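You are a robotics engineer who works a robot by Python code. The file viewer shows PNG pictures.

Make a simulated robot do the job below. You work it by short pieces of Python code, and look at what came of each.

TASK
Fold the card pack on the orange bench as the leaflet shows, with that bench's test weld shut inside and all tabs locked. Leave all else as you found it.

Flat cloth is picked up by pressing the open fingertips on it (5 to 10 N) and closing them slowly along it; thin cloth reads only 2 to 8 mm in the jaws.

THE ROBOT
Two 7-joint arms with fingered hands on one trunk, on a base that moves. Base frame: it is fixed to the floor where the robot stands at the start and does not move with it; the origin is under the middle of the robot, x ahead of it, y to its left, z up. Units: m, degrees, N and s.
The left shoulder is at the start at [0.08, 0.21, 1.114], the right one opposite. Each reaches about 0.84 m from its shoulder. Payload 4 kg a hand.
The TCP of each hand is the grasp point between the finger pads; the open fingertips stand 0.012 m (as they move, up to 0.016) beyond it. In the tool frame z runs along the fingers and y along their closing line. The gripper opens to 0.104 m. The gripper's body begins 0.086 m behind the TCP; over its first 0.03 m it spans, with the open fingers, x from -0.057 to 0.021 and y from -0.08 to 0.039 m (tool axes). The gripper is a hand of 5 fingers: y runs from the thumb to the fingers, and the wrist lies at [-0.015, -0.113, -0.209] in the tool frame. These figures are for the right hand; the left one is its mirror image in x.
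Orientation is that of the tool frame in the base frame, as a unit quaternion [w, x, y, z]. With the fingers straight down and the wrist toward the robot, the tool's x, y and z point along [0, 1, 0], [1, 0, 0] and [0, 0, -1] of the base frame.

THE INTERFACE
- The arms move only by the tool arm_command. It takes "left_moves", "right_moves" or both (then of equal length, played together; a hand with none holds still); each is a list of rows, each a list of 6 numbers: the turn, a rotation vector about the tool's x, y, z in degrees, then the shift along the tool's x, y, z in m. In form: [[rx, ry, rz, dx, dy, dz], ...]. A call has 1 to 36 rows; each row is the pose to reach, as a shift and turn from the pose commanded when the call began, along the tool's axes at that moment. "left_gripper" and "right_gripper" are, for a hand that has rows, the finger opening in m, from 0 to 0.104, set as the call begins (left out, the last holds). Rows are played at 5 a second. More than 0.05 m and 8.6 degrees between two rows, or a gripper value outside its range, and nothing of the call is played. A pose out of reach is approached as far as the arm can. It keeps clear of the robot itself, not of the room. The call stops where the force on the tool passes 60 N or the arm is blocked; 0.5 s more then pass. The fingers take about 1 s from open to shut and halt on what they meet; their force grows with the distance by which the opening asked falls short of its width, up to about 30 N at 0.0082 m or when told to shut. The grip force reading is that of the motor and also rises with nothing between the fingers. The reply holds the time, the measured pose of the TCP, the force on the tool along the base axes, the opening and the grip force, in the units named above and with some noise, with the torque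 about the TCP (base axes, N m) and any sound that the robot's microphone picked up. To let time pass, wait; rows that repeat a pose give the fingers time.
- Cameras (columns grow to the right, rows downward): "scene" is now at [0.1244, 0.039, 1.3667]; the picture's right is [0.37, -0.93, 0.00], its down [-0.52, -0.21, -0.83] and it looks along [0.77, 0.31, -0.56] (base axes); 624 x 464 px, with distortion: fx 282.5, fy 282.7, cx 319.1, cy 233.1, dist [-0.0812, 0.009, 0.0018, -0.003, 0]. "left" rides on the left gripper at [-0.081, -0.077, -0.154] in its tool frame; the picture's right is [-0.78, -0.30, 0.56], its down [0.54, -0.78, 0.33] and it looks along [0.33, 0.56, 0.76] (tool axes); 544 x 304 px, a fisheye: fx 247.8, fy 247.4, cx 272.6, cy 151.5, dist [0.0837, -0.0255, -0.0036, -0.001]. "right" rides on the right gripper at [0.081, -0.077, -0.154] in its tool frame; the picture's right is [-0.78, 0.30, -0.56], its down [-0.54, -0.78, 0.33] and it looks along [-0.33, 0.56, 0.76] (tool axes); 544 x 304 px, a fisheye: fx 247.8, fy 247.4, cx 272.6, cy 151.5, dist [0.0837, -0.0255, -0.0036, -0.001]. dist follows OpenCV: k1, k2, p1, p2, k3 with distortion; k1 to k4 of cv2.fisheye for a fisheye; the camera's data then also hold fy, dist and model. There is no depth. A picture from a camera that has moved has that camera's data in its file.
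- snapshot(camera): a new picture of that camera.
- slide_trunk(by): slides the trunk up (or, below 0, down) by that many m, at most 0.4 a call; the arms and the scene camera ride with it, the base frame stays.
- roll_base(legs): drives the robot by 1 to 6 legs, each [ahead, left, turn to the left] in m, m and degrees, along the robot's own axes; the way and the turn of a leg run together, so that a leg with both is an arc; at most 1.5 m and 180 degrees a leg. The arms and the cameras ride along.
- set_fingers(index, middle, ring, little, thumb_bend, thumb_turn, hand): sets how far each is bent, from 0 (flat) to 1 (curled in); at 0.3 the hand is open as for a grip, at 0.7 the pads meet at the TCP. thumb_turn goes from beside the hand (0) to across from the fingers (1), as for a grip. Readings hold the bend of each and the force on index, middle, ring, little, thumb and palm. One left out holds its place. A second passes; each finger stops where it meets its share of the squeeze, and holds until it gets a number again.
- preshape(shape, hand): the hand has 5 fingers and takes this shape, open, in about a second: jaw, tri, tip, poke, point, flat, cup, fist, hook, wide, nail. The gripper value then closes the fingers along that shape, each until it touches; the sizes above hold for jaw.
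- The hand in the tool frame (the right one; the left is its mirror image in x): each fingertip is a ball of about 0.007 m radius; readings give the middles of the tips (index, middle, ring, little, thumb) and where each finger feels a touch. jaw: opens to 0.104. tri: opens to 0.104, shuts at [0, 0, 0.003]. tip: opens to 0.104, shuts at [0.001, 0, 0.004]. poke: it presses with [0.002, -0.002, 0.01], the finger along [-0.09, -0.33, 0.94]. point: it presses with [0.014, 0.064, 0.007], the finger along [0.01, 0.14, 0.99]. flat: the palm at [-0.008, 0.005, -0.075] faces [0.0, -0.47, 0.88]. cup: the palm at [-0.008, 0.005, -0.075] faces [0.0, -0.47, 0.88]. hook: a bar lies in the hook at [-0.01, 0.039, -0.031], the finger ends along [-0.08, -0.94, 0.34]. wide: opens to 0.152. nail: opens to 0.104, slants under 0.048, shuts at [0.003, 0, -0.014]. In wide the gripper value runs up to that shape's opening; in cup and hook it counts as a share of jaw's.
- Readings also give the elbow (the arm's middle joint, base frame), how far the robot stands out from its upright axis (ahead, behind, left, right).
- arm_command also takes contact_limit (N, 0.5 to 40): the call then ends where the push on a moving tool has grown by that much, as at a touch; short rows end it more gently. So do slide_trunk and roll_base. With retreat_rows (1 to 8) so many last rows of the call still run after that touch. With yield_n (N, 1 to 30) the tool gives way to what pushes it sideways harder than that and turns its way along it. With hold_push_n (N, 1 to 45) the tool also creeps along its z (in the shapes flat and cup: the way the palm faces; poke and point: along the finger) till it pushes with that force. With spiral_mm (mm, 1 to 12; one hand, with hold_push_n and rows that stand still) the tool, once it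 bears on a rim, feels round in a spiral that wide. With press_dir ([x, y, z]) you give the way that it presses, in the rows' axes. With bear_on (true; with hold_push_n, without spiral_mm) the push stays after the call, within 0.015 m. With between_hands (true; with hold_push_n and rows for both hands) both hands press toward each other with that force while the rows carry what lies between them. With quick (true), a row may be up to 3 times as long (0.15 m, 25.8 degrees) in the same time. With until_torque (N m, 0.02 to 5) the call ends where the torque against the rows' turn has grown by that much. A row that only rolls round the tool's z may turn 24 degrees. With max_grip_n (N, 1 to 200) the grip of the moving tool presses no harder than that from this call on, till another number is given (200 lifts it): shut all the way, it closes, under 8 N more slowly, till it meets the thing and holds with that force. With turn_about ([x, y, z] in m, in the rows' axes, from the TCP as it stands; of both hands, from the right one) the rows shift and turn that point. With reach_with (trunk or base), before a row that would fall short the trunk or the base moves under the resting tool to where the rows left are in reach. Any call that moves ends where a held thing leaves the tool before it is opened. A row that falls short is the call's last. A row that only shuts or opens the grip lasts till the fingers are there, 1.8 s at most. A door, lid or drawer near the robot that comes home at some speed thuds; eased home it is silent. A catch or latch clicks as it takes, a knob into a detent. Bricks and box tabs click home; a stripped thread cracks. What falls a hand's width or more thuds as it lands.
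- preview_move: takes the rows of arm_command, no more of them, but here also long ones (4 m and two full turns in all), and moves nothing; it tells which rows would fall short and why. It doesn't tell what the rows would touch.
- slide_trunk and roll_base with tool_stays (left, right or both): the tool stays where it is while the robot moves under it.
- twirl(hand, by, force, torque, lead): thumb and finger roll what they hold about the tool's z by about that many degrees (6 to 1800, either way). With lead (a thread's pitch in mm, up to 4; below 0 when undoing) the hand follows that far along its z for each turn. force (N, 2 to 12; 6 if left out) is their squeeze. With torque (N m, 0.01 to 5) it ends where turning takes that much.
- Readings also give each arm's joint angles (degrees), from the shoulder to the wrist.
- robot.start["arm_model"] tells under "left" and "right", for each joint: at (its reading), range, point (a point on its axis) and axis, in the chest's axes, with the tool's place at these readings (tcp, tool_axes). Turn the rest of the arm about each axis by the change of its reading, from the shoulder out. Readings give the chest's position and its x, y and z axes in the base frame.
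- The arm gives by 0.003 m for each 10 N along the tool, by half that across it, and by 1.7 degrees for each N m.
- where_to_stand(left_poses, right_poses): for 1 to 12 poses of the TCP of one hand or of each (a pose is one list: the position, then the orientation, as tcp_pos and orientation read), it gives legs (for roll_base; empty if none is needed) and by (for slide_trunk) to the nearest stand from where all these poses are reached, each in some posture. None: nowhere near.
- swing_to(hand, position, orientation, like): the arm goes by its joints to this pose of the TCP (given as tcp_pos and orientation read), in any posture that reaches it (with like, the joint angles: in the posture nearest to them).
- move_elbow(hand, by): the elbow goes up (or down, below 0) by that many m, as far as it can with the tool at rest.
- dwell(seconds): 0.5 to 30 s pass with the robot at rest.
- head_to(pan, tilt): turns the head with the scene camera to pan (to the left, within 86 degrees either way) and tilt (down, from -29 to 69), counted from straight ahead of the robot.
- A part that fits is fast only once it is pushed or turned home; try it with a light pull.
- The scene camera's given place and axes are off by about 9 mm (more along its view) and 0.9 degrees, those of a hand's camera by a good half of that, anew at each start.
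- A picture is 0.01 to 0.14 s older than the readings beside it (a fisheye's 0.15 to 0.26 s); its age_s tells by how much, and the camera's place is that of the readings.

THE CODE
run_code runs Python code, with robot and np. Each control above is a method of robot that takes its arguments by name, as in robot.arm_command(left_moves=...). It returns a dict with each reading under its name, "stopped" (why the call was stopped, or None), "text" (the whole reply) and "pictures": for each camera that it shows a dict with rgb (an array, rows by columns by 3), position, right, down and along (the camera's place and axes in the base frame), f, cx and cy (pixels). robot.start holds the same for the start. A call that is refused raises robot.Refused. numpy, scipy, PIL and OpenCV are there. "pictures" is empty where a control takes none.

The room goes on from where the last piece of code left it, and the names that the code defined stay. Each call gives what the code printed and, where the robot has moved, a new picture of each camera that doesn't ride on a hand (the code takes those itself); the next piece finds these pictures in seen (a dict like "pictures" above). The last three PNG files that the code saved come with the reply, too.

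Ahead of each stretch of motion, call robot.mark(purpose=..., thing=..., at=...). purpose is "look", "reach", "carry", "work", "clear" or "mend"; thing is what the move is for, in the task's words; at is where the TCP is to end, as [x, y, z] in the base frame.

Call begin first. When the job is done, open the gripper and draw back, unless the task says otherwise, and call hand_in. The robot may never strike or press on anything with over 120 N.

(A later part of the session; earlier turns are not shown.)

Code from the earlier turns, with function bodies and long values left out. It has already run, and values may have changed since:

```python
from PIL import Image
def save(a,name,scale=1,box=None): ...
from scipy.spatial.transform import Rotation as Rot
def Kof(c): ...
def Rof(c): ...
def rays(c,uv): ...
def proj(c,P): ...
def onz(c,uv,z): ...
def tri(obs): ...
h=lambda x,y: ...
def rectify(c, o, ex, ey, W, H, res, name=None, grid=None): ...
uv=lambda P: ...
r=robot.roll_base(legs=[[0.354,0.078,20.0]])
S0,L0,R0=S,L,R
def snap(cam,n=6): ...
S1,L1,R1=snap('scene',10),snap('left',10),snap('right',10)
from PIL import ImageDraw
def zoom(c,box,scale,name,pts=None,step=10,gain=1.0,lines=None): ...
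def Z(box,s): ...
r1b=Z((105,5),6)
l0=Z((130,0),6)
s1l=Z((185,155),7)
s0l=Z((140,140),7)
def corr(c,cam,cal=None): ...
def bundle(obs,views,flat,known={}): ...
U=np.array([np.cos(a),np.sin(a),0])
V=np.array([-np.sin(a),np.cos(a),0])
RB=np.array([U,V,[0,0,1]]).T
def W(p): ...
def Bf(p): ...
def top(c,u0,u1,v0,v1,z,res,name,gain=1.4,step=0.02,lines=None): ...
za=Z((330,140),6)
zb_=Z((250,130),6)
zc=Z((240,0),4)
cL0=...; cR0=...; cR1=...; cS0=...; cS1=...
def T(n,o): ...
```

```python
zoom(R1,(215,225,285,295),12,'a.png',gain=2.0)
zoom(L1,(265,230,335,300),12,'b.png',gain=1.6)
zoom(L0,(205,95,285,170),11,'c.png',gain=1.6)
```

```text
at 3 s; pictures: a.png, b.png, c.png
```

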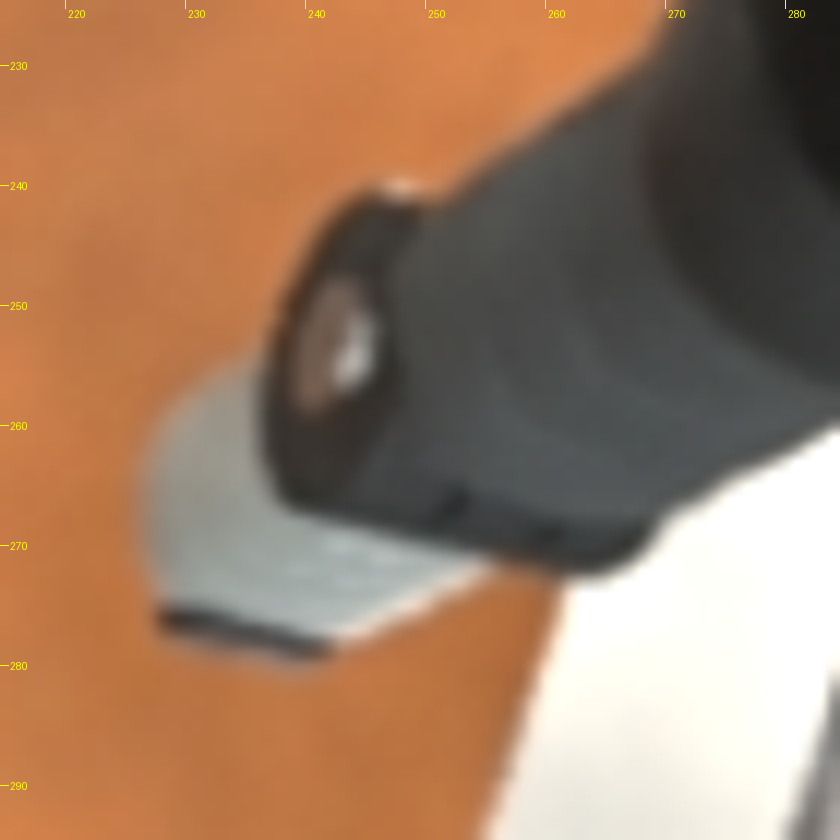

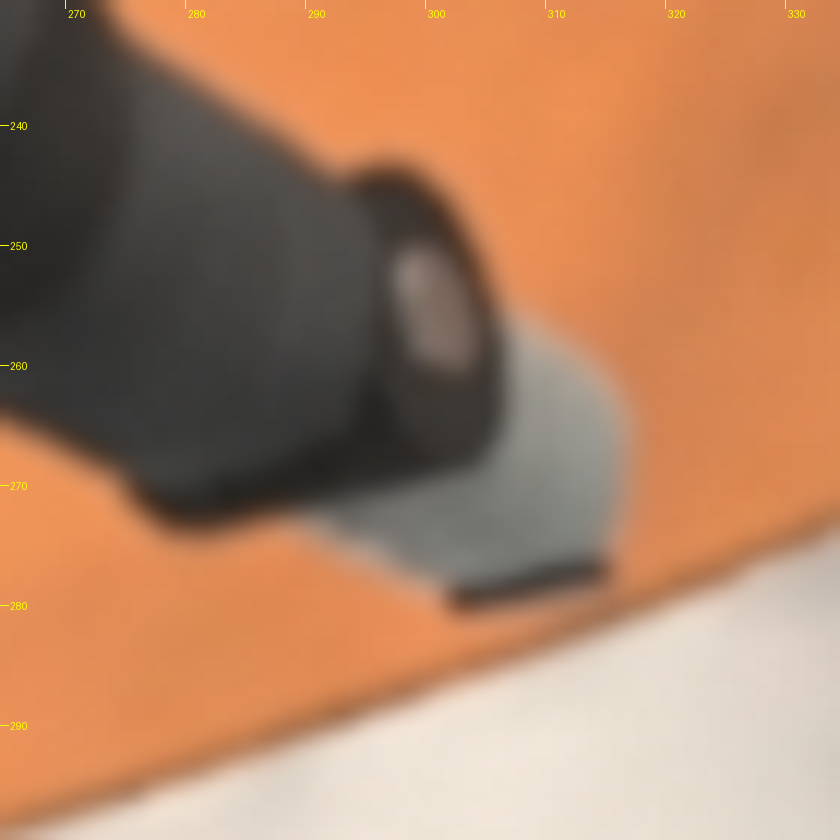

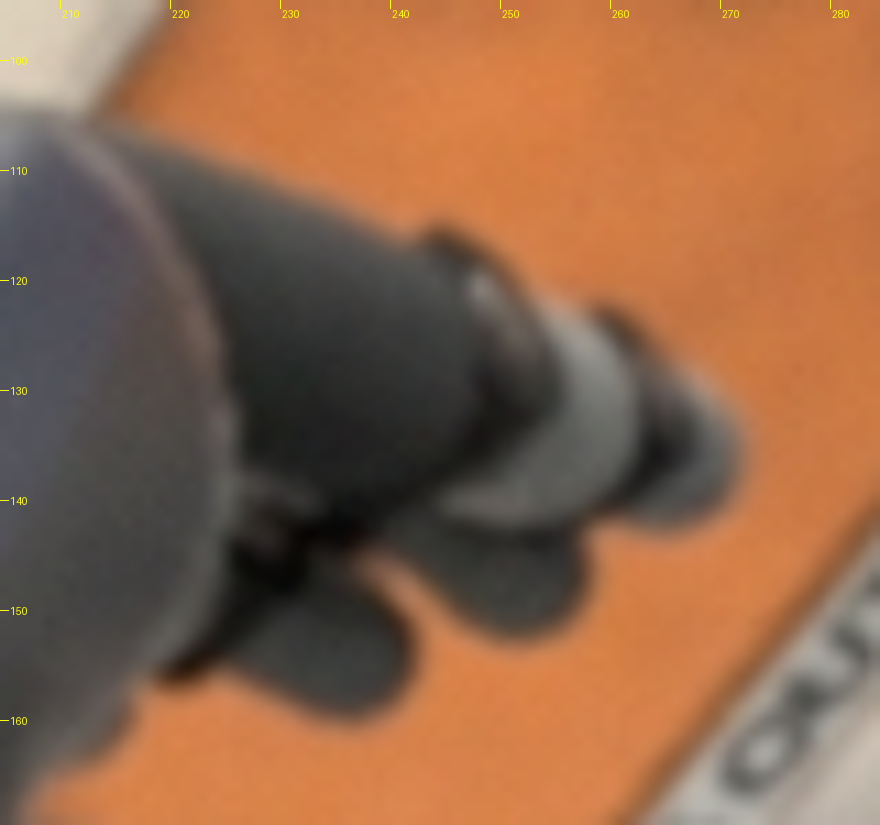

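```python
AM=robot.start['arm_model']
last=r if 'left_tcp_pos' in r else None
def qR(q): return Rot.from_quat([q[1],q[2],q[3],q[0]]).as_matrix()
def Rq(R_):
    x=Rot.from_matrix(R_).as_quat(); return [float(x[3]),float(x[0]),float(x[1]),float(x[2])]
def chest(rr=None):
    rr=rr or last; return np.array(rr['chest position']),np.array(rr['chest axes'])
print(last['chest axes'])
def fk(hand,q,ch=None):
    m=AM[hand]; R_=np.eye(3); t=np.zeros(3); pts=[]; axs=[]
    for i in range(7):
        p=np.array(m['point'][i]); ax=np.array(m['axis'][i]); ax=ax/np.linalg.norm(ax)
        pts.append(R_@p+t); axs.append(R_@ax)
        Ri=Rot.from_rotvec(ax*np.radians(q[i]-m['at'][i])).as_matrix()
        t=t+R_@(p-Ri@p); R_=R_@Ri
    tcp=R_@np.array(m['tcp'])+t; Rt=R_@np.array(m['tool_axes']).T
    cp,ca=ch or chest(); C=ca.T
    f=lambda x:Bf(np.asarray(x)@C.T+cp)
    return f(tcp),RB.T@C@Rt,f(np.array(pts)),np.array(axs)@C.T@RB
for hd in('left','right'):
    p,Rt,pts,_=fk(hd,last[hd+'_joint angles'])
    print(p,Bf(last[hd+'_tcp_pos']),'\n',Rt,'\n',RB.T@qR(last[hd+'_orientation']),'\n',pts,Bf(last[hd+'_elbow']))
```

```text
[[0.9394, 0.3427, -0.0003], [-0.3427, 0.9394, -0.0011], [-0.0001, 0.0012, 1.0]]
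[0.688  0.3589 1.0108] [0.6899 0.361  1.0104] 
 [[-0.0005  1.      0.001 ]
 [ 1.      0.0005  0.0004]
 [ 0.0005  0.001  -1.    ]] 
 [[-0.0019  1.     -0.0016]
 [ 1.      0.0019 -0.0011]
 [-0.0011 -0.0016 -1.    ]] 
 [[0.4378 0.2249 1.1848]
 [0.438  0.2249 1.1148]
 [0.4415 0.3074 1.079 ]
 [0.4369 0.4942 0.9811]
 [0.4751 0.4435 1.0559]
 [0.5743 0.3737 1.22  ]
 [0.6165 0.3737 1.1641]] [0.4383 0.495  0.9817]
[ 0.817  -0.0457  1.0083] [ 0.8195 -0.0432  1.0073] 
 [[-0.0003  1.      0.0032]
 [ 1.      0.0003 -0.0006]
 [-0.0006  0.0032 -1.    ]] 
 [[-0.0008  1.     -0.0016]
 [ 1.      0.0008 -0.0011]
 [-0.0011 -0.0016 -1.    ]] 
 [[ 0.4381 -0.1951  1.1846]
 [ 0.4383 -0.1951  1.1146]
 [ 0.4861 -0.1334  1.0697]
 [ 0.5844  0.0096  0.9499]
 [ 0.6126 -0.0218  1.0384]
 [ 0.7028 -0.0606  1.2172]
 [ 0.7452 -0.0605  1.1614]] [0.5832 0.0079 0.9467]
at 3 s; pictures: none, as the robot has not moved
```

```python
D0=np.array([[0,1,0],[1,0,0],[0,0,-1.]]).T
def Rz(d): return Rot.from_euler('z',d,degrees=True).as_matrix()
def Ry(d): return Rot.from_euler('y',d,degrees=True).as_matrix()
def Rx(d): return Rot.from_euler('x',d,degrees=True).as_matrix()
def ori(yaw=0,tilt=0,roll=0,spin=0):
    # spin: about the vertical before tilting; tilt: fingers forward; roll: about the heading (+ = tips swing left); yaw: heading to the left
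    return Rz(yaw)@Rx(roll)@Ry(-tilt)@Rz(spin)@D0
def mir(hand,p):
    p=np.array(p,float).copy()
    if hand=='left': p[...,0]*=-1
    return p
def pose(hand,pt,R_,tp):  # put tool point tp (right-hand coordinates) at pt
    return (np.array(pt,float)-R_@mir(hand,tp),R_)
def ik(hand,P,q0,ch=None,it=60,w=None,elb=None):
    p,R_=P; q=np.array(q0,float); rg=np.array(AM[hand]['range'])
    for k in range(it):
        pc,Rc,pts,ax=fk(hand,q,ch)
        e=np.r_[p-pc,0.3*Rot.from_matrix(R_@Rc.T).as_rotvec()]
        if np.linalg.norm(e)<2e-4: break
        J=np.r_[np.cross(ax,pc-pts).T,0.3*ax.T]
        free=np.ones(7)
        for _ in range(3):
            Jf=J*free; dq=Jf.T@np.linalg.solve(Jf@Jf.T+1e-4*np.eye(6),e); dq=np.degrees(dq)
            bad=((q<=rg[:,0]+1e-6)&(dq<0))|((q>=rg[:,1]-1e-6)&(dq>0))
            if not bad.any(): break
            free[bad]=0
        m=np.abs(dq).max()
        if m>20: dq*=20/m
        q=np.clip(q+dq,rg[:,0],rg[:,1])
    return q,np.linalg.norm(e)
def sols(hand,P,n=40,ch=None,seed=0,show=True):
    rng=np.random.default_rng(seed); rg=np.array(AM[hand]['range']); out=[]
    for i in range(n):
        q,e=ik(hand,P,rng.uniform(rg[:,0],rg[:,1])*0.8,ch)
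        if e<1e-3:
            pts=fk(hand,q,ch)[2]; out.append((q,pts[3],pts[5],np.minimum(q-rg[:,0],rg[:,1]-q).min()))
    out.sort(key=lambda x:(np.sign(x[0][5]),x[1][1]))
    if show:
        for q,el,wr,mg in out: print(q.round(0),'elbow',el.round(2),'wrist',wr.round(2),'margin',round(mg))
    return out
TIP=np.array([-0.003,0.059,0.0035])
ZC=0.8068
C0=np.array([1.0265,-0.012])
def BP(a,b,z=0,C=None,th=None):
    C=BOX[0] if C is None else C; th=BOX[1] if th is None else th
    return np.r_[C,ZC]+Rz(th)@np.array([a,b,z])
BOX=[C0,0.0]
PL=pose('left',BP(-0.005,0.04,0.007),ori(-15,18),TIP); PR=pose('right',BP(0,-0.125,0.007),ori(22,18),TIP)
o=sols('left',PL,30); print(); o=sols('right',PR,30)
```

```text
[-66.  60.  90.  85. -19. -46. -53.] elbow [ 0.53 -0.02  0.97] wrist [0.8  0.1  0.96] margin 41
[ -46.  102.  142.   85.  -12.  -31. -128.] elbow [0.63 0.01 1.19] wrist [0.8  0.1  0.96] margin 5
[ -44.  103.  144.   85.  -11.  -30. -131.] elbow [0.64 0.02 1.2 ] wrist [0.8  0.1  0.96] margin 3
[-64.  48.  75.  85. -16. -50. -37.] elbow [0.52 0.02 0.91] wrist [0.8  0.1  0.96] margin 43
[-63.  47.  74.  85. -16. -50. -36.] elbow [0.52 0.02 0.91] wrist [0.8  0.1  0.96] margin 44
[-56.  37.  56.  85. -13. -53. -22.] elbow [0.52 0.07 0.87] wrist [0.8  0.1  0.96] margin 51
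[-40.  28.  30.  85.  -8. -55.  -7.] elbow [0.53 0.13 0.84] wrist [0.8  0.1  0.96] margin 60
[-22.  26.   4.  85.  -4. -56.   3.] elbow [0.54 0.18 0.84] wrist [0.8  0.1  0.96] margin 59
[ 12.  33. -46.  85.   3. -56.  24.] elbow [0.58 0.27 0.85] wrist [0.8  0.1  0.96] margin 59
[ 21.  39. -62.  85.   7. -56.  35.] elbow [0.6  0.31 0.88] wrist [0.8  0.1  0.96] margin 59
[ 24.  45. -71.  85.   9. -55.  42.] elbow [0.62 0.33 0.9 ] wrist [0.8  0.1  0.96] margin 60
[-51.  97. 133.  85. 164.  33.  66.] elbow [ 0.61 -0.02  1.16] wrist [0.8  0.1  0.96] margin 0
[  27.   64.  -95.   85. -164.   50. -114.] elbow [0.67 0.37 0.99] wrist [0.8  0.1  0.96] margin 0
[  27.   69.  -99.   85. -163.   49. -108.] elbow [0.68 0.37 1.01] wrist [0.8  0.1  0.96] margin 1

[ 51.  46. -74.  86.  41. -44.   4.] elbow [ 0.56 -0.37  0.9 ] wrist [ 0.82 -0.23  0.96] margin 56
[ 45.  37. -59.  86.  37. -50.  -6.] elbow [ 0.55 -0.33  0.87] wrist [ 0.82 -0.23  0.96] margin 61
[ 33.  29. -38.  86.  33. -56. -16.] elbow [ 0.54 -0.28  0.85] wrist [ 0.82 -0.23  0.96] margin 59
[ 27.  28. -30.  86.  31. -58. -20.] elbow [ 0.54 -0.26  0.84] wrist [ 0.82 -0.23  0.96] margin 57
[ 23.  27. -23.  86.  30. -59. -22.] elbow [ 0.54 -0.25  0.84] wrist [ 0.82 -0.23  0.96] margin 56
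[  0.  25.   8.  86.  24. -63. -32.] elbow [ 0.55 -0.19  0.84] wrist [ 0.82 -0.23  0.96] margin 52
[-25.  31.  44.  86.  16. -68. -46.] elbow [ 0.56 -0.12  0.85] wrist [ 0.82 -0.23  0.96] margin 47
[ -18.  105.  147.   86.  -38.  -50. -132.] elbow [ 0.71 -0.1   1.21] wrist [ 0.82 -0.23  0.96] margin 0
[ -18.  104.  146.   86.  -37.  -50. -132.] elbow [ 0.71 -0.1   1.21] wrist [ 0.82 -0.23  0.96] margin 1
[-34.  37.  60.  86.  10. -70. -54.] elbow [ 0.57 -0.08  0.87] wrist [ 0.82 -0.23  0.96] margin 45
[-34.  38.  61.  86.  10. -70. -55.] elbow [ 0.58 -0.08  0.87] wrist [ 0.82 -0.23  0.96] margin 45
[-37.  43.  69.  86.   6. -70. -60.] elbow [ 0.58 -0.06  0.89] wrist [ 0.82 -0.23  0.96] margin 45
[-39.  46.  73.  86.   4. -71. -63.] elbow [ 0.59 -0.05  0.9 ] wrist [ 0.82 -0.23  0.96] margin 44
[ -30.   93.  127.   86.  -30.  -59. -115.] elbow [ 0.69 -0.03  1.14] wrist [ 0.82 -0.23  0.96] margin 20
[  45.   89. -122.   86. -162.   17.  -97.] elbow [ 0.64 -0.42  1.12] wrist [ 0.82 -0.23  0.96] margin 2
[  53.   55.  -85.   86. -137.   38. -165.] elbow [ 0.57 -0.4   0.94] wrist [ 0.82 -0.23  0.96] margin 7
[  42.   35.  -54.   86. -144.   52.  171.] elbow [ 0.55 -0.32  0.86] wrist [ 0.82 -0.23  0.96] margin 1
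[  16.   26.  -14.   86. -152.   60.  155.] elbow [ 0.55 -0.23  0.84] wrist [ 0.82 -0.23  0.96] margin 12
[ -11.   27.   24.   86. -159.   65.  143.] elbow [ 0.55 -0.16  0.84] wrist [ 0.82 -0.23  0.96] margin 5
[ -11.   27.   24.   86. -159.   65.  143.] elbow [ 0.55 -0.16  0.84] wrist [ 0.82 -0.23  0.96] margin 5
[ -23.   30.   41.   86. -163.   67.  136.] elbow [ 0.56 -0.13  0.85] wrist [ 0.82 -0.23  0.96] margin 1
[ -23.   30.   41.   86. -164.   68.  136.] elbow [ 0.56 -0.13  0.85] wrist [ 0.82 -0.23  0.96] margin 0
[-19. 104. 145.  86. 143.  51.  49.] elbow [ 0.71 -0.09  1.2 ] wrist [ 0.82 -0.23  0.96] margin 2
at 3 s; pictures: none, as the robot has not moved
```

```python
from scipy.spatial.transform import Slerp
from scipy.interpolate import CubicSpline, PchipInterpolator
CMD={}
FING={'left':[],'right':[]}
def meas(hand,rr=None):
    rr=rr or last; return (Bf(rr[hand+'_tcp_pos']),RB.T@qR(rr[hand+'_orientation']))
def tips(hand,rr=None):
    rr=rr or last; p,R_=meas(hand,rr); return np.array(rr[hand+'_fingertips'])@R_.T+p
def upd(rr,show=True):
    global last; last=rr
    for hd in FING: FING[hd].append((list(rr[hd+'_bend']),np.array(rr[hd+'_fingertips']),rr[hd+'_shape']))
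    if show: rep(rr)
    return rr
def rep(rr=None):
    rr=rr or last
    print('t',rr['time'],'stopped:',rr['stopped'])
    std=('left_','right_','time','trunk travel','robot x','stands out','chest','head pan')
    for ln in rr['text'].split('\n'):
        if not ln.startswith(std) or 'touch' in ln or 'mean' in ln: print('  >',ln)
    for hd in('left','right'):
        p,R_=meas(hd,rr); s=''
        if hd in CMD: s='err %s %.1fdeg'%(((p-CMD[hd][0])*1000).round(1),np.degrees(Rot.from_matrix(R_@CMD[hd][1].T).magnitude()))
        print(hd,p.round(4),s,'F',Bf(rr[hd+'_ft_force']).round(1),'ff',rr[hd+'_finger forces'],'q',np.round(rr[hd+'_joint angles']).astype(int).tolist(),'elb',Bf(rr[hd+'_elbow']).round(2))
def sync(*hands):
    for hd in hands or('left','right'): CMD[hd]=meas(hd)
def rows_of(hand,poses):
    p0,R0_=CMD[hand]
    return [np.r_[np.degrees(Rot.from_matrix(R0_.T@R_).as_rotvec()),R0_.T@(p-p0)].round(5).tolist() for p,R_ in poses]
def curve(wps,tp=np.zeros(3),M=200):
    # smooth path through poses; tp (true tool coordinates) is the point that is splined
    pts=np.array([p+R_@tp for p,R_ in wps]); Rs=Rot.from_matrix([R_ for p,R_ in wps])
    d=[max(np.linalg.norm(wps[i+1][0]-wps[i][0])/0.05,np.degrees((Rs[i].inv()*Rs[i+1]).magnitude())/8.6,1e-3) for i in range(len(wps)-1)]
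    s=np.r_[0,np.cumsum(d)]; f=PchipInterpolator(s,pts); sl=Slerp(s,Rs)
    def at(x):
        x=np.clip(x,0,1)*s[-1]; R_=sl([x]).as_matrix()[0]; return (f(x)-R_@tp,R_)
    return at,s[-1]
def ease(n):
    w=np.ones(n)
    if n>=4: w[0]=0.55; w[-1]=0.45
    if n>=8: w[-2]=0.8
    return np.cumsum(w)/w.sum()
def steps_ok(hand,ps):
    prev=CMD[hand]
    for P in ps:
        if np.linalg.norm(P[0]-prev[0])>0.049 or np.degrees(Rot.from_matrix(P[1]@prev[1].T).magnitude())>8.4: return False
        prev=P
    return True
def plan(left=None,right=None,n=None,speed=0.8,tp=None):
    cur={hd:curve([CMD[hd]]+list(w),mir(hd,tp) if tp is not None else np.zeros(3)) for hd,w in(('left',left),('right',right)) if w is not None}
    n=n or max(2,int(np.ceil(max(c[1] for c in cur.values())/speed))+1)
    while True:
        out={hd:[c[0](x) for x in ease(n)] for hd,c in cur.items()}
        if all(steps_ok(hd,ps) for hd,ps in out.items()): return out
        n+=1
def play(pl,show=True,**kw):
    args={hd+'_moves':rows_of(hd,ps) for hd,ps in pl.items()}
    rr=robot.arm_command(**args,**kw)
    for hd,ps in pl.items(): CMD[hd]=ps[-1]
    upd(rr,show)
    if rr['stopped'] or 'hold_push_n' in kw or 'yield_n' in kw: sync(*pl.keys())
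    return rr
def prev(pl):
    print(robot.preview_move(**{hd+'_moves':rows_of(hd,ps) for hd,ps in pl.items()})['text'])
def mark(purpose,thing,P): robot.mark(purpose=purpose,thing=thing,at=W(P[0] if isinstance(P,tuple) else P).round(3).tolist())
def fingers(hand,**k):
    rr=upd(robot.set_fingers(hand=hand,**k),False); print(hand,'bend',rr[hand+'_bend'],'tips',rr[hand+'_fingertips']); return rr
mark('reach','card pack',PL)
upd(robot.slide_trunk(by=0.07))
upd(robot.head_to(pan=-3,tilt=54),False)
fingers('left',thumb_turn=0.1,thumb_bend=0.2)
fingers('right',thumb_turn=0.1,thumb_bend=0.2)
sync()
up=lambda P,dz:(P[0]+np.array([0,0,dz]),P[1])
pl=plan(left=[up(PL,0.03)],right=[up(PR,0.03)])
print(len(pl['left'])); prev(pl)
```

```text
t 4.0 stopped: None
left [0.6929 0.3618 1.0785]  F [-0.3  0.4 -0.8] ff [0.1, 0.0, 0.1, 0.0, 0.0, 0.0] q [-92, -66, 140, 128, 80, -110, 21] elb [0.44 0.5  1.05]
right [ 0.8221 -0.0418  1.0754]  F [ 0.2 -0.3 -0.5] ff [0.0, 0.1, 0.0, 0.1, 0.1, 0.0] q [-52, 60, 30, 109, -47, -115, -12] elb [0.58 0.01 1.02]
left bend [0.3, 0.3, 0.3, 0.3, 0.26, 0.35] tips [[-0.0056, 0.0584, 0.0033], [0.0112, 0.0588, 0.0041], [0.0278, 0.0598, -0.0012], [0.0441, 0.0576, -0.0188], [-0.0869, -0.0578, -0.0403]]
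right bend [0.3, 0.3, 0.3, 0.3, 0.27, 0.3] tips [[0.006, 0.0582, 0.0031], [-0.0107, 0.0592, 0.0046], [-0.0278, 0.0589, -0.0003], [-0.0432, 0.0565, -0.0183], [0.0926, -0.0551, -0.0463]]
14
left hand would fall short: row 6, 7, 8, 9, 10, 11, 12, 13, 14 (row 6: joint 1, 2 at its end (1 is at the shoulder); short by 0.015 m and 1.0 degrees; another posture of the arm reaches the last pose; with reach_with the robot looks for a place from which the rows are in reach)
left fingertips at the last pose, as now bent (base frame): [[0.951, 0.368, 0.844], [0.95, 0.385, 0.843], [0.949, 0.402, 0.847], [0.937, 0.417, 0.864], [0.841, 0.259, 0.883]]
right fingertips at the last pose, as now bent (base frame): [[1.004, 0.229, 0.845], [1.016, 0.217, 0.844], [1.026, 0.204, 0.848], [1.031, 0.187, 0.866], [0.856, 0.211, 0.857]]
at 9 s; pictures: scene
```

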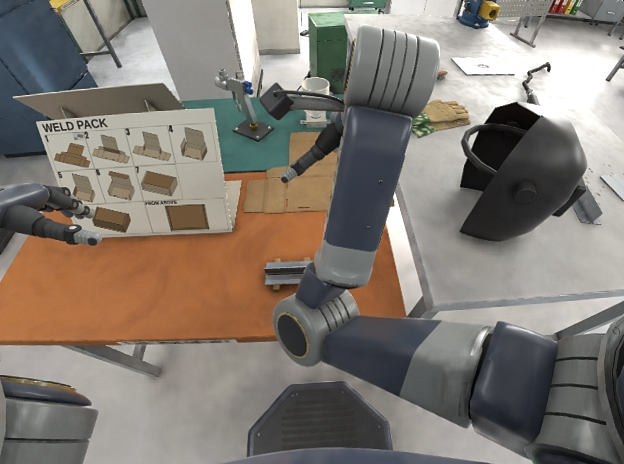

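```python
S2=snap('scene',4); cS2=corr(S2,'scene')
T('helmet corner',[(cS0,zb_(1122,643)),(cR1,zc(455,1106)),(cS2,(460,231))])
T('helmet ring',[(cS0,zb_(1078,225)),(cS2,(464,141))])
T('helmet top',[(cS0,h(935,281)),(cS2,(525,104))])
T('leaf TR',[(cS0,s0l(857,33)),(cS2,(212.5,109))])
T('leaf rear TR',[(cS0,h(463,269)),(cS1,s1l(877,52)),(cS2,(165,84))])
def swingsim(hand,q0,q1,n=9):
    for t in np.linspace(0,1,n):
        p,R_,pts,_=fk(hand,np.array(q0)*(1-t)+np.array(q1)*t); print('  tcp',p.round(2),'wrist',pts[5].round(2),'elbow',pts[3].round(2))
PL1=(np.array([0.80,0.14,0.96]),ori(-15,18)); PR1=up(PR,0.10)
ql,e=ik('left',PL1,[35,45,-70,95,10,-60,45]); print(ql.round(),e); swingsim('left',last['left_joint angles'],ql)
qr,e=ik('right',PR1,[48,45,-70,86,40,-48,0]); print(qr.round(),e); swingsim('right',last['right_joint angles'],qr)
zoom(S2,(400,60,624,320),4,'a.png',gain=1.4)
```

```text
helmet corner [ 0.8385 -0.3458  0.853 ] [[0.2, 0.0], [0.2, 0.1], [-0.5, 0.0]]
helmet ring [ 0.9334 -0.3105  1.0429] [[0.6, -0.4], [-0.9, 0.5]]
helmet top [ 0.9401 -0.4075  1.1258] [[0.3, -0.3], [-0.6, 0.4]]
leaf TR [1.0278 0.2111 1.0736] [[0.0, 0.0], [-0.0, -0.0]]
leaf rear TR [1.168  0.3579 1.0694] [[-0.5, -0.4], [0.7, 1.1], [-0.5, -0.6]]
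[ 64.  35. -86. 132.  16. -78.  29.] 0.00010385209085315822
  tcp [0.69 0.36 1.08] wrist [0.58 0.37 1.29] elbow [0.44 0.5  1.05]
  tcp [0.64 0.36 0.96] wrist [0.58 0.4  1.19] elbow [0.35 0.45 1.  ]
  tcp [0.6  0.29 0.88] wrist [0.57 0.38 1.1 ] elbow [0.31 0.37 0.96]
  tcp [0.61 0.19 0.86] wrist [0.58 0.33 1.05] elbow [0.3  0.3  0.93]
  tcp [0.66 0.11 0.89] wrist [0.6  0.28 1.05] elbow [0.34 0.24 0.9 ]
  tcp [0.72 0.08 0.94] wrist [0.63 0.24 1.08] elbow [0.41 0.22 0.89]
  tcp [0.77 0.07 0.99] wrist [0.64 0.22 1.13] elbow [0.47 0.25 0.89]
  tcp [0.8  0.09 1.  ] wrist [0.65 0.2  1.14] elbow [0.5  0.31 0.9 ]
  tcp [0.8  0.14 0.96] wrist [0.64 0.2  1.12] elbow [0.5  0.39 0.94]
[ 49.  46. -68.  89.  41. -50.   3.] 5.06839112786021e-06
  tcp [ 0.82 -0.05  1.08] wrist [ 0.71 -0.06  1.29] elbow [0.59 0.01 1.02]
  tcp [ 0.88 -0.06  1.12] wrist [ 0.72 -0.07  1.29] elbow [ 0.63 -0.03  1.01]
  tcp [ 0.92 -0.07  1.15] wrist [ 0.74 -0.07  1.29] elbow [ 0.65 -0.08  1.  ]
  tcp [ 0.96 -0.08  1.15] wrist [ 0.76 -0.08  1.28] elbow [ 0.67 -0.14  0.99]
  tcp [ 0.98 -0.08  1.13] wrist [ 0.78 -0.1   1.25] elbow [ 0.67 -0.19  0.99]
  tcp [ 1.   -0.09  1.09] wrist [ 0.8  -0.12  1.21] elbow [ 0.66 -0.25  0.98]
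  tcp [ 1.01 -0.11  1.03] wrist [ 0.82 -0.15  1.17] elbow [ 0.63 -0.29  0.98]
  tcp [ 1.   -0.13  0.96] wrist [ 0.82 -0.19  1.12] elbow [ 0.6  -0.33  0.97]
  tcp [ 0.97 -0.16  0.9 ] wrist [ 0.82 -0.23  1.06] elbow [ 0.56 -0.36  0.97]
at 9 s; pictures: a.png
```

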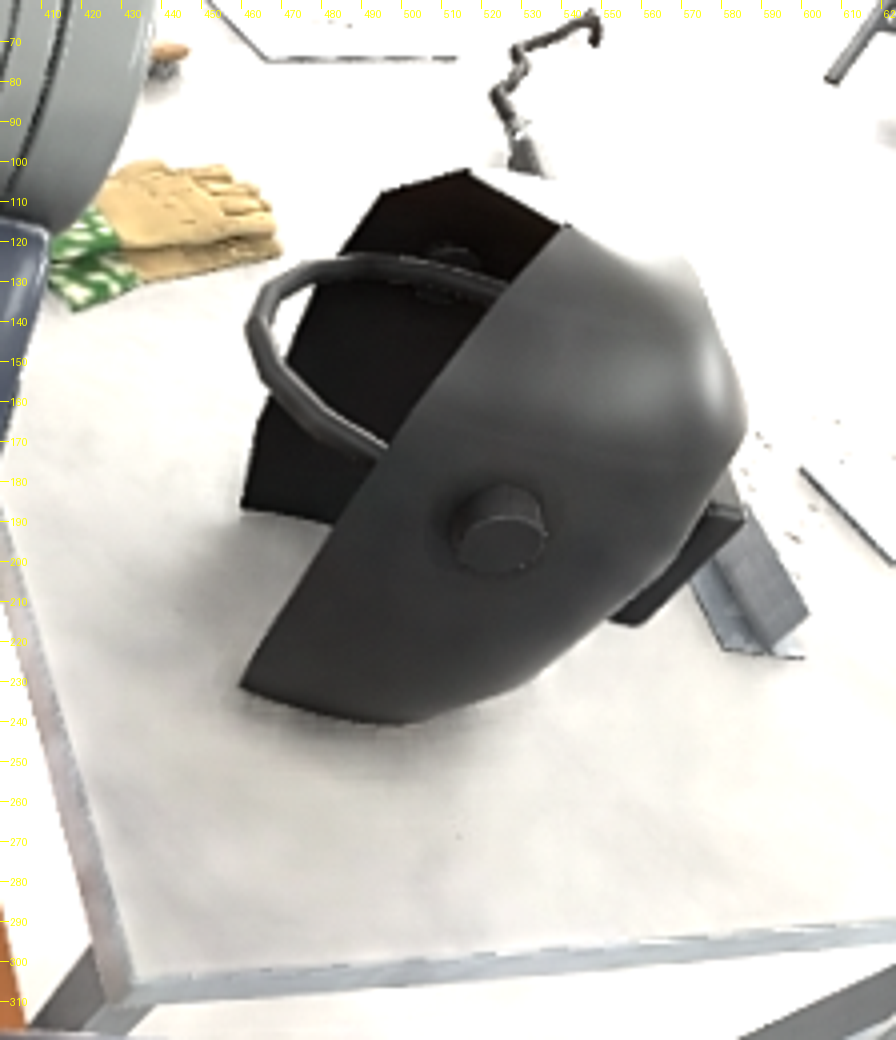

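```python
def swing(hand,P,like):
    rr=robot.swing_to(hand=hand,position=W(P[0]).tolist(),orientation=Rq(RB@P[1]),like=[float(x) for x in like])
    CMD[hand]=P; upd(rr)
    if rr['stopped']: sync(hand)
    return rr
fingers('right',thumb_turn=0.1,thumb_bend=0.7)
fingers('left',thumb_turn=0.1,thumb_bend=0.7)
PR=pose('right',BP(0,-0.125,0.007),ori(14,18),TIP)
PR1=up(PR,0.08)
qr,e=ik('right',PR1,[46,46,-70,86,35,-48,0]); print(qr.round(),e); swingsim('right',last['right_joint angles'],qr)
for q0 in ([10,40,-45,85,3,-56,24],[25,50,-75,85,9,-55,42]):
    ql,e=ik('left',up(PL,0.10),q0); print(ql.round(),e); swingsim('left',last['left_joint angles'],ql)
mark('reach','card pack',PR1)
swing('right',PR1,qr);
```

```text
right bend [0.3, 0.3, 0.3, 0.29, 0.74, 0.2] tips [[0.006, 0.0582, 0.0031], [-0.0107, 0.0592, 0.0046], [-0.0278, 0.0589, -0.0003], [-0.0442, 0.057, -0.0197], [0.0874, 0.0085, -0.0485]]
left bend [0.3, 0.3, 0.3, 0.3, 0.78, 0.21] tips [[-0.0056, 0.0584, 0.0033], [0.0112, 0.0588, 0.0041], [0.0278, 0.0598, -0.0012], [0.044, 0.0555, -0.0184], [-0.0875, 0.0093, -0.0489]]
[ 46.  39. -67.  91.  25. -52.  15.] 4.080024726257224e-05
  tcp [ 0.82 -0.05  1.08] wrist [ 0.71 -0.06  1.29] elbow [0.59 0.01 1.02]
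  tcp [ 0.88 -0.07  1.11] wrist [ 0.72 -0.07  1.29] elbow [ 0.62 -0.03  1.01]
  tcp [ 0.92 -0.08  1.13] wrist [ 0.74 -0.07  1.28] elbow [ 0.65 -0.08  1.  ]
  tcp [ 0.96 -0.09  1.14] wrist [ 0.75 -0.08  1.26] elbow [ 0.66 -0.14  0.99]
  tcp [ 0.98 -0.1   1.12] wrist [ 0.78 -0.09  1.23] elbow [ 0.66 -0.19  0.98]
  tcp [ 1.   -0.11  1.07] wrist [ 0.79 -0.11  1.2 ] elbow [ 0.64 -0.24  0.97]
  tcp [ 1.   -0.12  1.01] wrist [ 0.81 -0.14  1.15] elbow [ 0.62 -0.28  0.96]
  tcp [ 0.99 -0.13  0.95] wrist [ 0.81 -0.17  1.1 ] elbow [ 0.59 -0.31  0.95]
  tcp [ 0.97 -0.15  0.88] wrist [ 0.81 -0.2   1.04] elbow [ 0.56 -0.34  0.95]
[ 12.  35. -45.  88.   5. -62.  25.] 1.955891402535816e-05
  tcp [0.69 0.36 1.08] wrist [0.58 0.37 1.29] elbow [0.44 0.5  1.05]
  tcp [0.67 0.37 0.97] wrist [0.6  0.42 1.2 ] elbow [0.38 0.46 1.  ]
  tcp [0.65 0.33 0.87] wrist [0.61 0.42 1.09] elbow [0.34 0.4  0.96]
  tcp [0.65 0.25 0.8 ] wrist [0.62 0.37 1.  ] elbow [0.34 0.33 0.92]
  tcp [0.68 0.15 0.77] wrist [0.65 0.3  0.96] elbow [0.36 0.28 0.9 ]
  tcp [0.74 0.07 0.78] wrist [0.7  0.22 0.96] elbow [0.41 0.23 0.89]
  tcp [0.81 0.02 0.82] wrist [0.74 0.16 1.  ] elbow [0.47 0.22 0.89]
  tcp [0.89 0.01 0.86] wrist [0.78 0.12 1.04] elbow [0.54 0.23 0.9 ]
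  tcp [0.97 0.04 0.9 ] wrist [0.8  0.1  1.06] elbow [0.6  0.27 0.93]
[ 25.  50. -73.  88.  13. -59.  44.] 6.492131036810805e-06
  tcp [0.69 0.36 1.08] wrist [0.58 0.37 1.29] elbow [0.44 0.5  1.05]
  tcp [0.67 0.36 0.96] wrist [0.61 0.42 1.18] elbow [0.37 0.45 0.99]
  tcp [0.65 0.29 0.86] wrist [0.62 0.4  1.07] elbow [0.34 0.38 0.95]
  tcp [0.66 0.18 0.81] wrist [0.63 0.33 0.99] elbow [0.34 0.31 0.91]
  tcp [0.7  0.06 0.82] wrist [0.67 0.24 0.97] elbow [0.38 0.25 0.89]
  tcp [ 0.77 -0.02  0.86] wrist [0.72 0.16 1.  ] elbow [0.45 0.22 0.88]
  tcp [ 0.83 -0.06  0.9 ] wrist [0.76 0.11 1.05] elbow [0.53 0.23 0.9 ]
  tcp [ 0.9  -0.04  0.92] wrist [0.78 0.08 1.08] elbow [0.6  0.27 0.93]
  tcp [0.97 0.04 0.9 ] wrist [0.8  0.1  1.06] elbow [0.64 0.34 0.99]
t 15.7 stopped: None
left [0.6912 0.3602 1.0797] err [ 0.1 -0.4  0.1] 0.0deg F [-0.4  0.3  0.3] ff [0.1, 0.0, 0.1, 0.1, 0.1, 0.1] q [-92, -67, 141, 128, 80, -110, 22] elb [0.44 0.5  1.05]
right [ 0.9706 -0.1474  0.8787] err [ 0.4  0.6 -0.2] 0.4deg F [-0.7 -0.1  0.1] ff [0.0, 0.0, 0.0, 0.0, 0.1, 0.1] q [45, 37, -63, 91, 24, -53, 12] elb [ 0.55 -0.33  0.94]
at 16 s; pictures: scene
```

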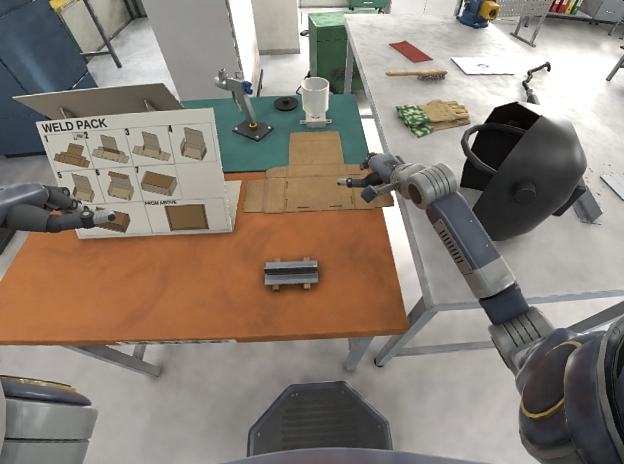

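```python
PL=pose('left',BP(-0.005,0.055,0.007),ori(-15,18),TIP)
PR=pose('right',BP(0,-0.13,0.007),ori(14,18),TIP)
PL1=(np.array([0.86,0.10,0.98]),ori(-15,18))
ql,e=ik('left',PL1,[50,40,-80,115,14,-72,35]); print(ql.round(),e); swingsim('left',last['left_joint angles'],ql)
mark('reach','card pack',PL1)
try: swing('left',PL1,ql)
except robot.Refused as ex: print('refused',ex)
```

```text
[ 42.  47. -72. 120.  19. -80.  38.] 0.0001491803664923882
  tcp [0.69 0.36 1.08] wrist [0.58 0.37 1.29] elbow [0.44 0.49 1.05]
  tcp [0.65 0.35 0.96] wrist [0.59 0.4  1.19] elbow [0.36 0.45 0.99]
  tcp [0.62 0.28 0.88] wrist [0.59 0.39 1.09] elbow [0.33 0.37 0.95]
  tcp [0.63 0.18 0.86] wrist [0.6  0.33 1.04] elbow [0.33 0.3  0.91]
  tcp [0.68 0.09 0.89] wrist [0.64 0.27 1.04] elbow [0.37 0.24 0.89]
  tcp [0.74 0.04 0.94] wrist [0.67 0.22 1.08] elbow [0.44 0.22 0.88]
  tcp [0.79 0.02 0.99] wrist [0.69 0.19 1.13] elbow [0.52 0.24 0.89]
  tcp [0.83 0.04 1.01] wrist [0.7  0.16 1.16] elbow [0.57 0.3  0.92]
  tcp [0.86 0.1  0.98] wrist [0.7  0.16 1.14] elbow [0.59 0.38 0.97]
refused it found no way there; nothing moved
at 16 s; pictures: scene
```

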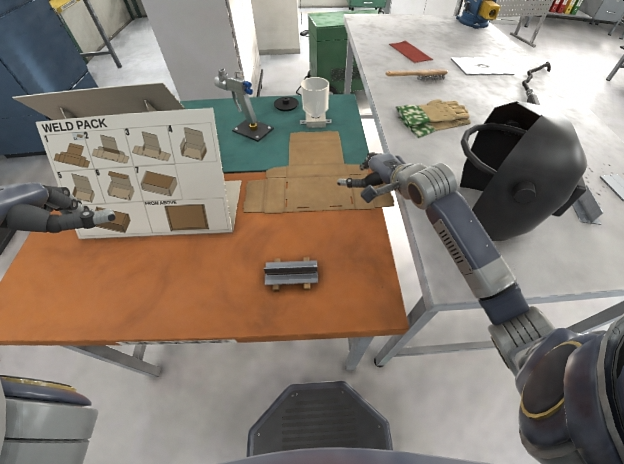

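```python
def swingcheck(hand,q0,q1,n=13):
    P=np.array([fk(hand,np.array(q0)*(1-t)+np.array(q1)*t)[0] for t in np.linspace(0,1,n)])
    d=P[-1]-P[0]; tt=np.clip((P-P[0])@d/(d@d),0,1); dev=np.linalg.norm(P-P[0]-tt[:,None]*d,axis=1).max()
    return round(min(P[0,2],P[-1,2])-P[:,2].min(),3),round(dev,3),round(P[:,2].min(),3)
q0=last['left_joint angles']
for tgt in ([0.86,0.10,0.98],[0.86,0.10,0.92],[0.80,0.14,0.92],[0.92,0.07,0.92]):
  for tl in (18,):
    print(tgt,tl)
    for q,el,wr,mg in sols('left',(np.array(tgt),ori(-15,tl)),25,show=False):
        if q[5]<0 and mg>3: print('  ',q.round(),el.round(2),swingcheck('left',q0,q))
```

```text
[0.86, 0.1, 0.98] 18
   [-73.  56.  79. 120. -22. -77. -47.] [ 0.49 -0.02  1.01] (np.float64(0.121), np.float64(0.169), np.float64(0.859))
   [ -62.  119.  122.  120.  -28.  -46. -114.] [ 0.54 -0.01  1.34] (np.float64(0.154), np.float64(0.204), np.float64(0.826))
   [-73.  53.  77. 120. -21. -78. -45.] [ 0.49 -0.01  1.  ] (np.float64(0.121), np.float64(0.169), np.float64(0.859))
   [-54.  29.  47. 120.  -9. -85. -19.] [0.51 0.11 0.92] (np.float64(0.134), np.float64(0.191), np.float64(0.846))
   [-26.  22.  13. 120.  -2. -86.  -5.] [0.52 0.18 0.9 ] (np.float64(0.153), np.float64(0.224), np.float64(0.827))
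   [ 29.  32. -52. 120.  11. -84.  21.] [0.56 0.31 0.92] (np.float64(0.145), np.float64(0.251), np.float64(0.835))
   [ 36.  38. -63. 120.  15. -82.  29.] [0.57 0.35 0.94] (np.float64(0.135), np.float64(0.241), np.float64(0.845))
   [ 40.  43. -68. 119.  17. -81.  34.] [0.58 0.37 0.96] (np.float64(0.126), np.float64(0.234), np.float64(0.854))
   [ 46.  66. -86. 120.  26. -72.  56.] [0.62 0.44 1.06] (np.float64(0.098), np.float64(0.204), np.float64(0.882))
[0.86, 0.1, 0.92] 18
   [ -59.  108.  130.  116.  -15.  -50. -120.] [ 0.57 -0.02  1.29] (np.float64(0.116), np.float64(0.2), np.float64(0.804))
   [101. -54. -86. 116. -13. -66. -54.] [ 0.47 -0.02  1.01] (np.float64(0.187), np.float64(0.502), np.float64(0.733))
   [-79.  52.  92. 116. -13. -67. -51.] [ 0.46 -0.01  1.  ] (np.float64(0.067), np.float64(0.138), np.float64(0.853))
   [ -51.  116.  139.  116.  -13.  -48. -133.] [0.6  0.01 1.33] (np.float64(0.134), np.float64(0.227), np.float64(0.786))
   [-79.  45.  88. 116. -11. -68. -44.] [0.46 0.01 0.97] (np.float64(0.066), np.float64(0.136), np.float64(0.854))
   [-67.  20.  61. 116.  -4. -72. -17.] [0.46 0.13 0.9 ] (np.float64(0.075), np.float64(0.151), np.float64(0.845))
   [-23.  11.   9. 116.   0. -73.  -2.] [0.48 0.21 0.89] (np.float64(0.115), np.float64(0.212), np.float64(0.805))
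   [ 13.  13. -31. 116.   2. -72.   6.] [0.49 0.25 0.89] (np.float64(0.127), np.float64(0.247), np.float64(0.793))
   [ 40.  21. -63. 116.   6. -72.  18.] [0.51 0.3  0.9 ] (np.float64(0.114), np.float64(0.251), np.float64(0.806))
   [ 41.  23. -66. 116.   6. -71.  19.] [0.51 0.31 0.9 ] (np.float64(0.111), np.float64(0.249), np.float64(0.809))
   [ 49.  36. -82. 116.  10. -69.  34.] [0.54 0.37 0.94] (np.float64(0.089), np.float64(0.228), np.float64(0.831))
[0.8, 0.14, 0.92] 18
   [ -63.   98.  125.  129.  -11.  -67. -114.] [ 0.56 -0.05  1.24] (np.float64(0.065), np.float64(0.139), np.float64(0.855))
   [ 96. -54. -74. 129.  -5. -74. -63.] [ 0.45 -0.02  1.01] (np.float64(0.156), np.float64(0.445), np.float64(0.764))
   [-88.  44. 103. 129.  -2. -75. -52.] [0.43 0.01 0.97] (np.float64(0.025), np.float64(0.088), np.float64(0.895))
   [-90.  36. 101. 129.  -1. -75. -43.] [0.42 0.05 0.94] (np.float64(0.02), np.float64(0.083), np.float64(0.9))
   [ 81. -15. -82. 129.   4. -74. -21.] [0.41 0.15 0.89] (np.float64(0.135), np.float64(0.318), np.float64(0.785))
   [ 16.  -1. -23. 129.   6. -73.  -7.] [0.41 0.23 0.88] (np.float64(0.11), np.float64(0.227), np.float64(0.81))
   [  7.  -1. -14. 129.   6. -73.  -7.] [0.41 0.23 0.88] (np.float64(0.105), np.float64(0.217), np.float64(0.815))
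   [-25.  -1.  17. 129.   7. -73.  -6.] [0.41 0.23 0.88] (np.float64(0.084), np.float64(0.176), np.float64(0.836))
   [-86.  -6.  76. 129.   7. -73.  -0.] [0.42 0.26 0.89] (np.float64(0.016), np.float64(0.082), np.float64(0.904))
   [  93.    6. -103.  129.    7.  -72.   -0.] [0.42 0.26 0.89] (np.float64(0.109), np.float64(0.272), np.float64(0.811))
   [ 84.  14. -99. 129.   9. -71.   8.] [0.43 0.3  0.89] (np.float64(0.099), np.float64(0.25), np.float64(0.821))
[0.92, 0.07, 0.92] 18
   [-71.  57.  85. 102. -19. -60. -49.] [ 0.5  -0.02  1.02] (np.float64(0.115), np.float64(0.192), np.float64(0.805))
   [ -52.  111.  135.  102.  -19.  -38. -122.] [ 0.6 -0.   1.3] (np.float64(0.175), np.float64(0.269), np.float64(0.745))
   [ -51.  112.  137.  102.  -18.  -38. -124.] [0.6  0.   1.31] (np.float64(0.179), np.float64(0.274), np.float64(0.741))
   [-68.  45.  74. 102. -16. -64. -36.] [0.5  0.02 0.97] (np.float64(0.113), np.float64(0.191), np.float64(0.807))
   [-57.  32.  53. 102. -10. -67. -20.] [0.51 0.09 0.92] (np.float64(0.12), np.float64(0.202), np.float64(0.8))
   [-23.  22.   8. 102.  -3. -69.  -1.] [0.53 0.18 0.9 ] (np.float64(0.141), np.float64(0.24), np.float64(0.779))
   [ 19.  29. -46. 102.   6. -69.  19.] [0.56 0.28 0.91] (np.float64(0.131), np.float64(0.259), np.float64(0.789))
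   [ 29.  36. -62. 102.   9. -68.  29.] [0.58 0.32 0.94] (np.float64(0.113), np.float64(0.253), np.float64(0.807))
   [ 36.  51. -79. 102.  15. -64.  45.] [0.61 0.38 0.99] (np.float64(0.086), np.float64(0.231), np.float64(0.834))
at 16 s; pictures: none, as the robot has not moved
```

```python
PL2=up(PL,0.08)
q2,e=ik('left',PL2,[22,42,-65,88,11,-60,38]); print(q2.round(),e)
best=[]
for tgt in ([0.74,0.22,1.0],[0.76,0.18,0.98],[0.78,0.16,0.96],[0.74,0.2,0.97]):
  for tl in (10,25):
    P=(np.array(tgt),ori(-10,tl))
    for q,el,wr,mg in sols('left',P,25,show=False):
        if q[5]<0 and mg>3:
            a_,b_=swingcheck('left',q0,q),swingcheck('left',q,q2)
            if a_[0]<0.04 and b_[0]<0.03 and max(a_[1],b_[1])<0.17: print(tgt,tl,q.round(),el.round(2),np.array(a_),np.array(b_))
```

```text
[ 25.  42. -66.  88.  10. -57.  35.] 4.6815762115633764e-06
at 16 s; pictures: none, as the robot has not moved
```

```python
from scipy.optimize import minimize
def pathpts(hand,qa,qb,n=9): return [fk(hand,np.array(qa)*(1-t)+np.array(qb)*t) for t in np.linspace(0,1,n)]
def cost(qm,qe):
    c=0
    for qa,qb in((q0,qm),(qm,qe)):
        F=pathpts('left',qa,qb,7); P=np.array([f[0] for f in F])
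        c+=np.linalg.norm(np.diff(P,axis=0),axis=1).sum()
        c+=20*max(0,min(P[0,2],P[-1,2])-P[:,2].min()-0.02)
        c+=0.15*sum(Rot.from_matrix(F[i][1].T@F[i+1][1]).magnitude() for i in range(6))
        c+=10*max(0,0.90-P[:-1,2].min())
        c+=10*max(0,0.03-P[:,1].min())
    return c
PL2=up(PL,0.11)
q2,e=ik('left',PL2,[22,42,-65,88,11,-60,38])
rg=np.array(AM['left']['range'])
for x0 in ([-80,0,70,128,7,-85,0],[-30,5,20,125,7,-70,0]):
    s=minimize(cost,np.array(x0,float),args=(q2,),method='Powell',bounds=list(zip(rg[:,0]+5,rg[:,1]-5)),options={'maxfev':900,'xtol':0.5})
    print(s.x.round(),s.fun,swingcheck('left',q0,s.x),swingcheck('left',s.x,q2)); swingsim('left',q0,s.x,6); swingsim('left',s.x,q2,7)
    best.append((s.fun,s.x))
```

```text
[-28. -25.  58. 123.  -5. -30.  19.] 1.2619226366208214 (np.float64(0.021), np.float64(0.049), np.float64(0.932)) (np.float64(0.012), np.float64(0.06), np.float64(0.897))
  tcp [0.69 0.36 1.08] wrist [0.58 0.37 1.29] elbow [0.44 0.49 1.05]
  tcp [0.72 0.41 1.03] wrist [0.58 0.4  1.23] elbow [0.38 0.47 1.02]
  tcp [0.72 0.47 0.98] wrist [0.58 0.42 1.16] elbow [0.33 0.42 0.99]
  tcp [0.73 0.5  0.94] wrist [0.57 0.41 1.1 ] elbow [0.31 0.37 0.96]
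  tcp [0.74 0.5  0.93] wrist [0.57 0.39 1.05] elbow [0.3  0.32 0.93]
  tcp [0.77 0.48 0.95] wrist [0.58 0.36 1.03] elbow [0.31 0.27 0.91]
  tcp [0.77 0.48 0.95] wrist [0.58 0.36 1.03] elbow [0.31 0.27 0.91]
  tcp [0.84 0.37 0.9 ] wrist [0.63 0.31 1.  ] elbow [0.36 0.24 0.89]
  tcp [0.9  0.25 0.91] wrist [0.69 0.26 1.01] elbow [0.41 0.22 0.88]
  tcp [0.94 0.15 0.94] wrist [0.73 0.2  1.04] elbow [0.47 0.23 0.88]
  tcp [0.96 0.07 0.97] wrist [0.76 0.16 1.07] elbow [0.53 0.24 0.9 ]
  tcp [0.96 0.03 0.96] wrist [0.79 0.12 1.08] elbow [0.58 0.28 0.92]
  tcp [0.97 0.05 0.91] wrist [0.8  0.11 1.07] elbow [0.62 0.33 0.97]
[-12. -35.  45. 136.   6.  47.  -9.] 1.9109668711360064 (np.float64(0.017), np.float64(0.119), np.float64(1.064)) (np.float64(0.0), np.float64(0.114), np.float64(0.909))
  tcp [0.69 0.36 1.08] wrist [0.58 0.37 1.29] elbow [0.44 0.49 1.05]
  tcp [0.75 0.4  1.06] wrist [0.57 0.39 1.23] elbow [0.36 0.47 1.03]
  tcp [0.77 0.43 1.07] wrist [0.56 0.4  1.17] elbow [0.3  0.42 1.  ]
  tcp [0.77 0.44 1.11] wrist [0.54 0.39 1.11] elbow [0.27 0.37 0.98]
  tcp [0.74 0.4  1.17] wrist [0.52 0.36 1.08] elbow [0.25 0.31 0.96]
  tcp [0.67 0.33 1.24] wrist [0.52 0.33 1.06] elbow [0.26 0.25 0.95]
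  tcp [0.67 0.33 1.24] wrist [0.52 0.33 1.06] elbow [0.26 0.25 0.95]
  tcp [0.76 0.34 1.17] wrist [0.58 0.3  1.03] elbow [0.31 0.23 0.91]
  tcp [0.86 0.28 1.13] wrist [0.64 0.26 1.02] elbow [0.38 0.22 0.89]
  tcp [0.93 0.17 1.1 ] wrist [0.7  0.21 1.04] elbow [0.45 0.23 0.88]
  tcp [0.96 0.06 1.07] wrist [0.74 0.17 1.07] elbow [0.51 0.25 0.89]
  tcp [0.97 0.01 1.  ] wrist [0.78 0.13 1.08] elbow [0.57 0.28 0.92]
  tcp [0.97 0.05 0.91] wrist [0.8  0.11 1.07] elbow [0.62 0.33 0.97]
at 16 s; pictures: none, as the robot has not moved
```

```python
def cost(qm,qe):
    c=0
    for qa,qb in((q0,qm),(qm,qe)):
        F=pathpts('left',qa,qb,7); P=np.array([f[0] for f in F])
        c+=np.linalg.norm(np.diff(P,axis=0),axis=1).sum()
        c+=20*max(0,min(P[0,2],P[-1,2])-P[:,2].min()-0.03)
        c+=0.15*sum(Rot.from_matrix(F[i][1].T@F[i+1][1]).magnitude() for i in range(6))
        c+=10*max(0,0.905-P[:-1,2].min())
        c+=10*max(0,0.04-P[:,1].min())
        d=np.hypot(np.maximum(0,0.90+0.55*(P[:,2]-0.86)-P[:,0]),np.maximum(0,0.215-P[:,1]))
        c+=10*max(0,0.135-d.min())
    return c
PL2=(np.array([0.86,0.10,0.93]),ori(-15,18))
q2,e=ik('left',PL2,[42,40,-75,115,12,-72,35]); print(q2.round())
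best=[]
for x0 in ([-80,0,70,128,7,-85,0],[-40,-15,55,128,0,-50,10]):
    s=minimize(cost,np.array(x0,float),args=(q2,),method='Powell',bounds=list(zip(rg[:,0]+5,rg[:,1]-5)),options={'maxfev':1500,'xtol':0.5})
    print(s.x.round(),s.fun,swingcheck('left',q0,s.x),swingcheck('left',s.x,q2)); swingsim('left',q0,s.x,6); swingsim('left',s.x,q2,7)
    best.append((s.fun,s.x))
```

```text
[ 47.  37. -79. 117.  11. -71.  33.]
[-64. -19.  70. 121.  -2.  16. -15.] 1.342948298508544 (np.float64(0.029), np.float64(0.129), np.float64(1.052)) (np.float64(0.0), np.float64(0.146), np.float64(0.93))
  tcp [0.69 0.36 1.08] wrist [0.58 0.37 1.29] elbow [0.44 0.49 1.05]
  tcp [0.77 0.38 1.06] wrist [0.6  0.39 1.23] elbow [0.41 0.47 1.01]
  tcp [0.82 0.39 1.05] wrist [0.61 0.39 1.17] elbow [0.39 0.44 0.98]
  tcp [0.86 0.39 1.06] wrist [0.63 0.37 1.11] elbow [0.38 0.4  0.95]
  tcp [0.87 0.34 1.1 ] wrist [0.64 0.33 1.07] elbow [0.37 0.35 0.92]
  tcp [0.85 0.26 1.15] wrist [0.65 0.29 1.04] elbow [0.38 0.31 0.9 ]
  tcp [0.85 0.26 1.15] wrist [0.65 0.29 1.04] elbow [0.38 0.31 0.9 ]
  tcp [0.88 0.22 1.09] wrist [0.65 0.24 1.03] elbow [0.39 0.26 0.89]
  tcp [0.9  0.15 1.08] wrist [0.67 0.2  1.05] elbow [0.42 0.23 0.88]
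  tcp [0.91 0.09 1.1 ] wrist [0.68 0.17 1.08] elbow [0.47 0.22 0.88]
  tcp [0.9  0.04 1.09] wrist [0.69 0.15 1.11] elbow [0.51 0.25 0.89]
  tcp [0.89 0.04 1.03] wrist [0.7  0.15 1.12] elbow [0.54 0.3  0.91]
  tcp [0.86 0.1  0.93] wrist [0.7  0.16 1.09] elbow [0.54 0.37 0.94]
[-54. -29.  70. 137.  29.  -4.  25.] 1.2818533534487304 (np.float64(0.03), np.float64(0.091), np.float64(1.05)) (np.float64(0.0), np.float64(0.14), np.float64(0.93))
  tcp [0.69 0.36 1.08] wrist [0.58 0.37 1.29] elbow [0.44 0.49 1.05]
  tcp [0.74 0.35 1.06] wrist [0.59 0.38 1.24] elbow [0.4  0.47 1.02]
  tcp [0.78 0.34 1.05] wrist [0.59 0.38 1.19] elbow [0.37 0.44 0.99]
  tcp [0.81 0.32 1.07] wrist [0.59 0.36 1.14] elbow [0.35 0.41 0.97]
  tcp [0.82 0.29 1.11] wrist [0.58 0.34 1.11] elbow [0.34 0.37 0.94]
  tcp [0.8  0.26 1.18] wrist [0.58 0.3  1.1 ] elbow [0.34 0.33 0.92]
  tcp [0.8  0.26 1.18] wrist [0.58 0.3  1.1 ] elbow [0.34 0.33 0.92]
  tcp [0.83 0.22 1.11] wrist [0.6  0.27 1.07] elbow [0.35 0.28 0.9 ]
  tcp [0.85 0.15 1.09] wrist [0.63 0.23 1.07] elbow [0.39 0.24 0.89]
  tcp [0.86 0.08 1.1 ] wrist [0.65 0.2  1.09] elbow [0.44 0.23 0.88]
  tcp [0.87 0.04 1.09] wrist [0.67 0.17 1.12] elbow [0.5  0.25 0.89]
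  tcp [0.87 0.03 1.03] wrist [0.69 0.16 1.12] elbow [0.53 0.3  0.91]
  tcp [0.86 0.1  0.93] wrist [0.7  0.16 1.09] elbow [0.54 0.37 0.94]
at 16 s; pictures: none, as the robot has not moved
```

```python
qm=best[1][1]; pm,Rm,_,_=fk('left',qm)
mark('reach','card pack',PL2)
try:
    swing('left',(pm,Rm),qm); swing('left',PL2,q2)
except robot.Refused as ex: print('refused',ex)
```

```text
refused it found no way there; nothing moved
at 16 s; pictures: scene
```

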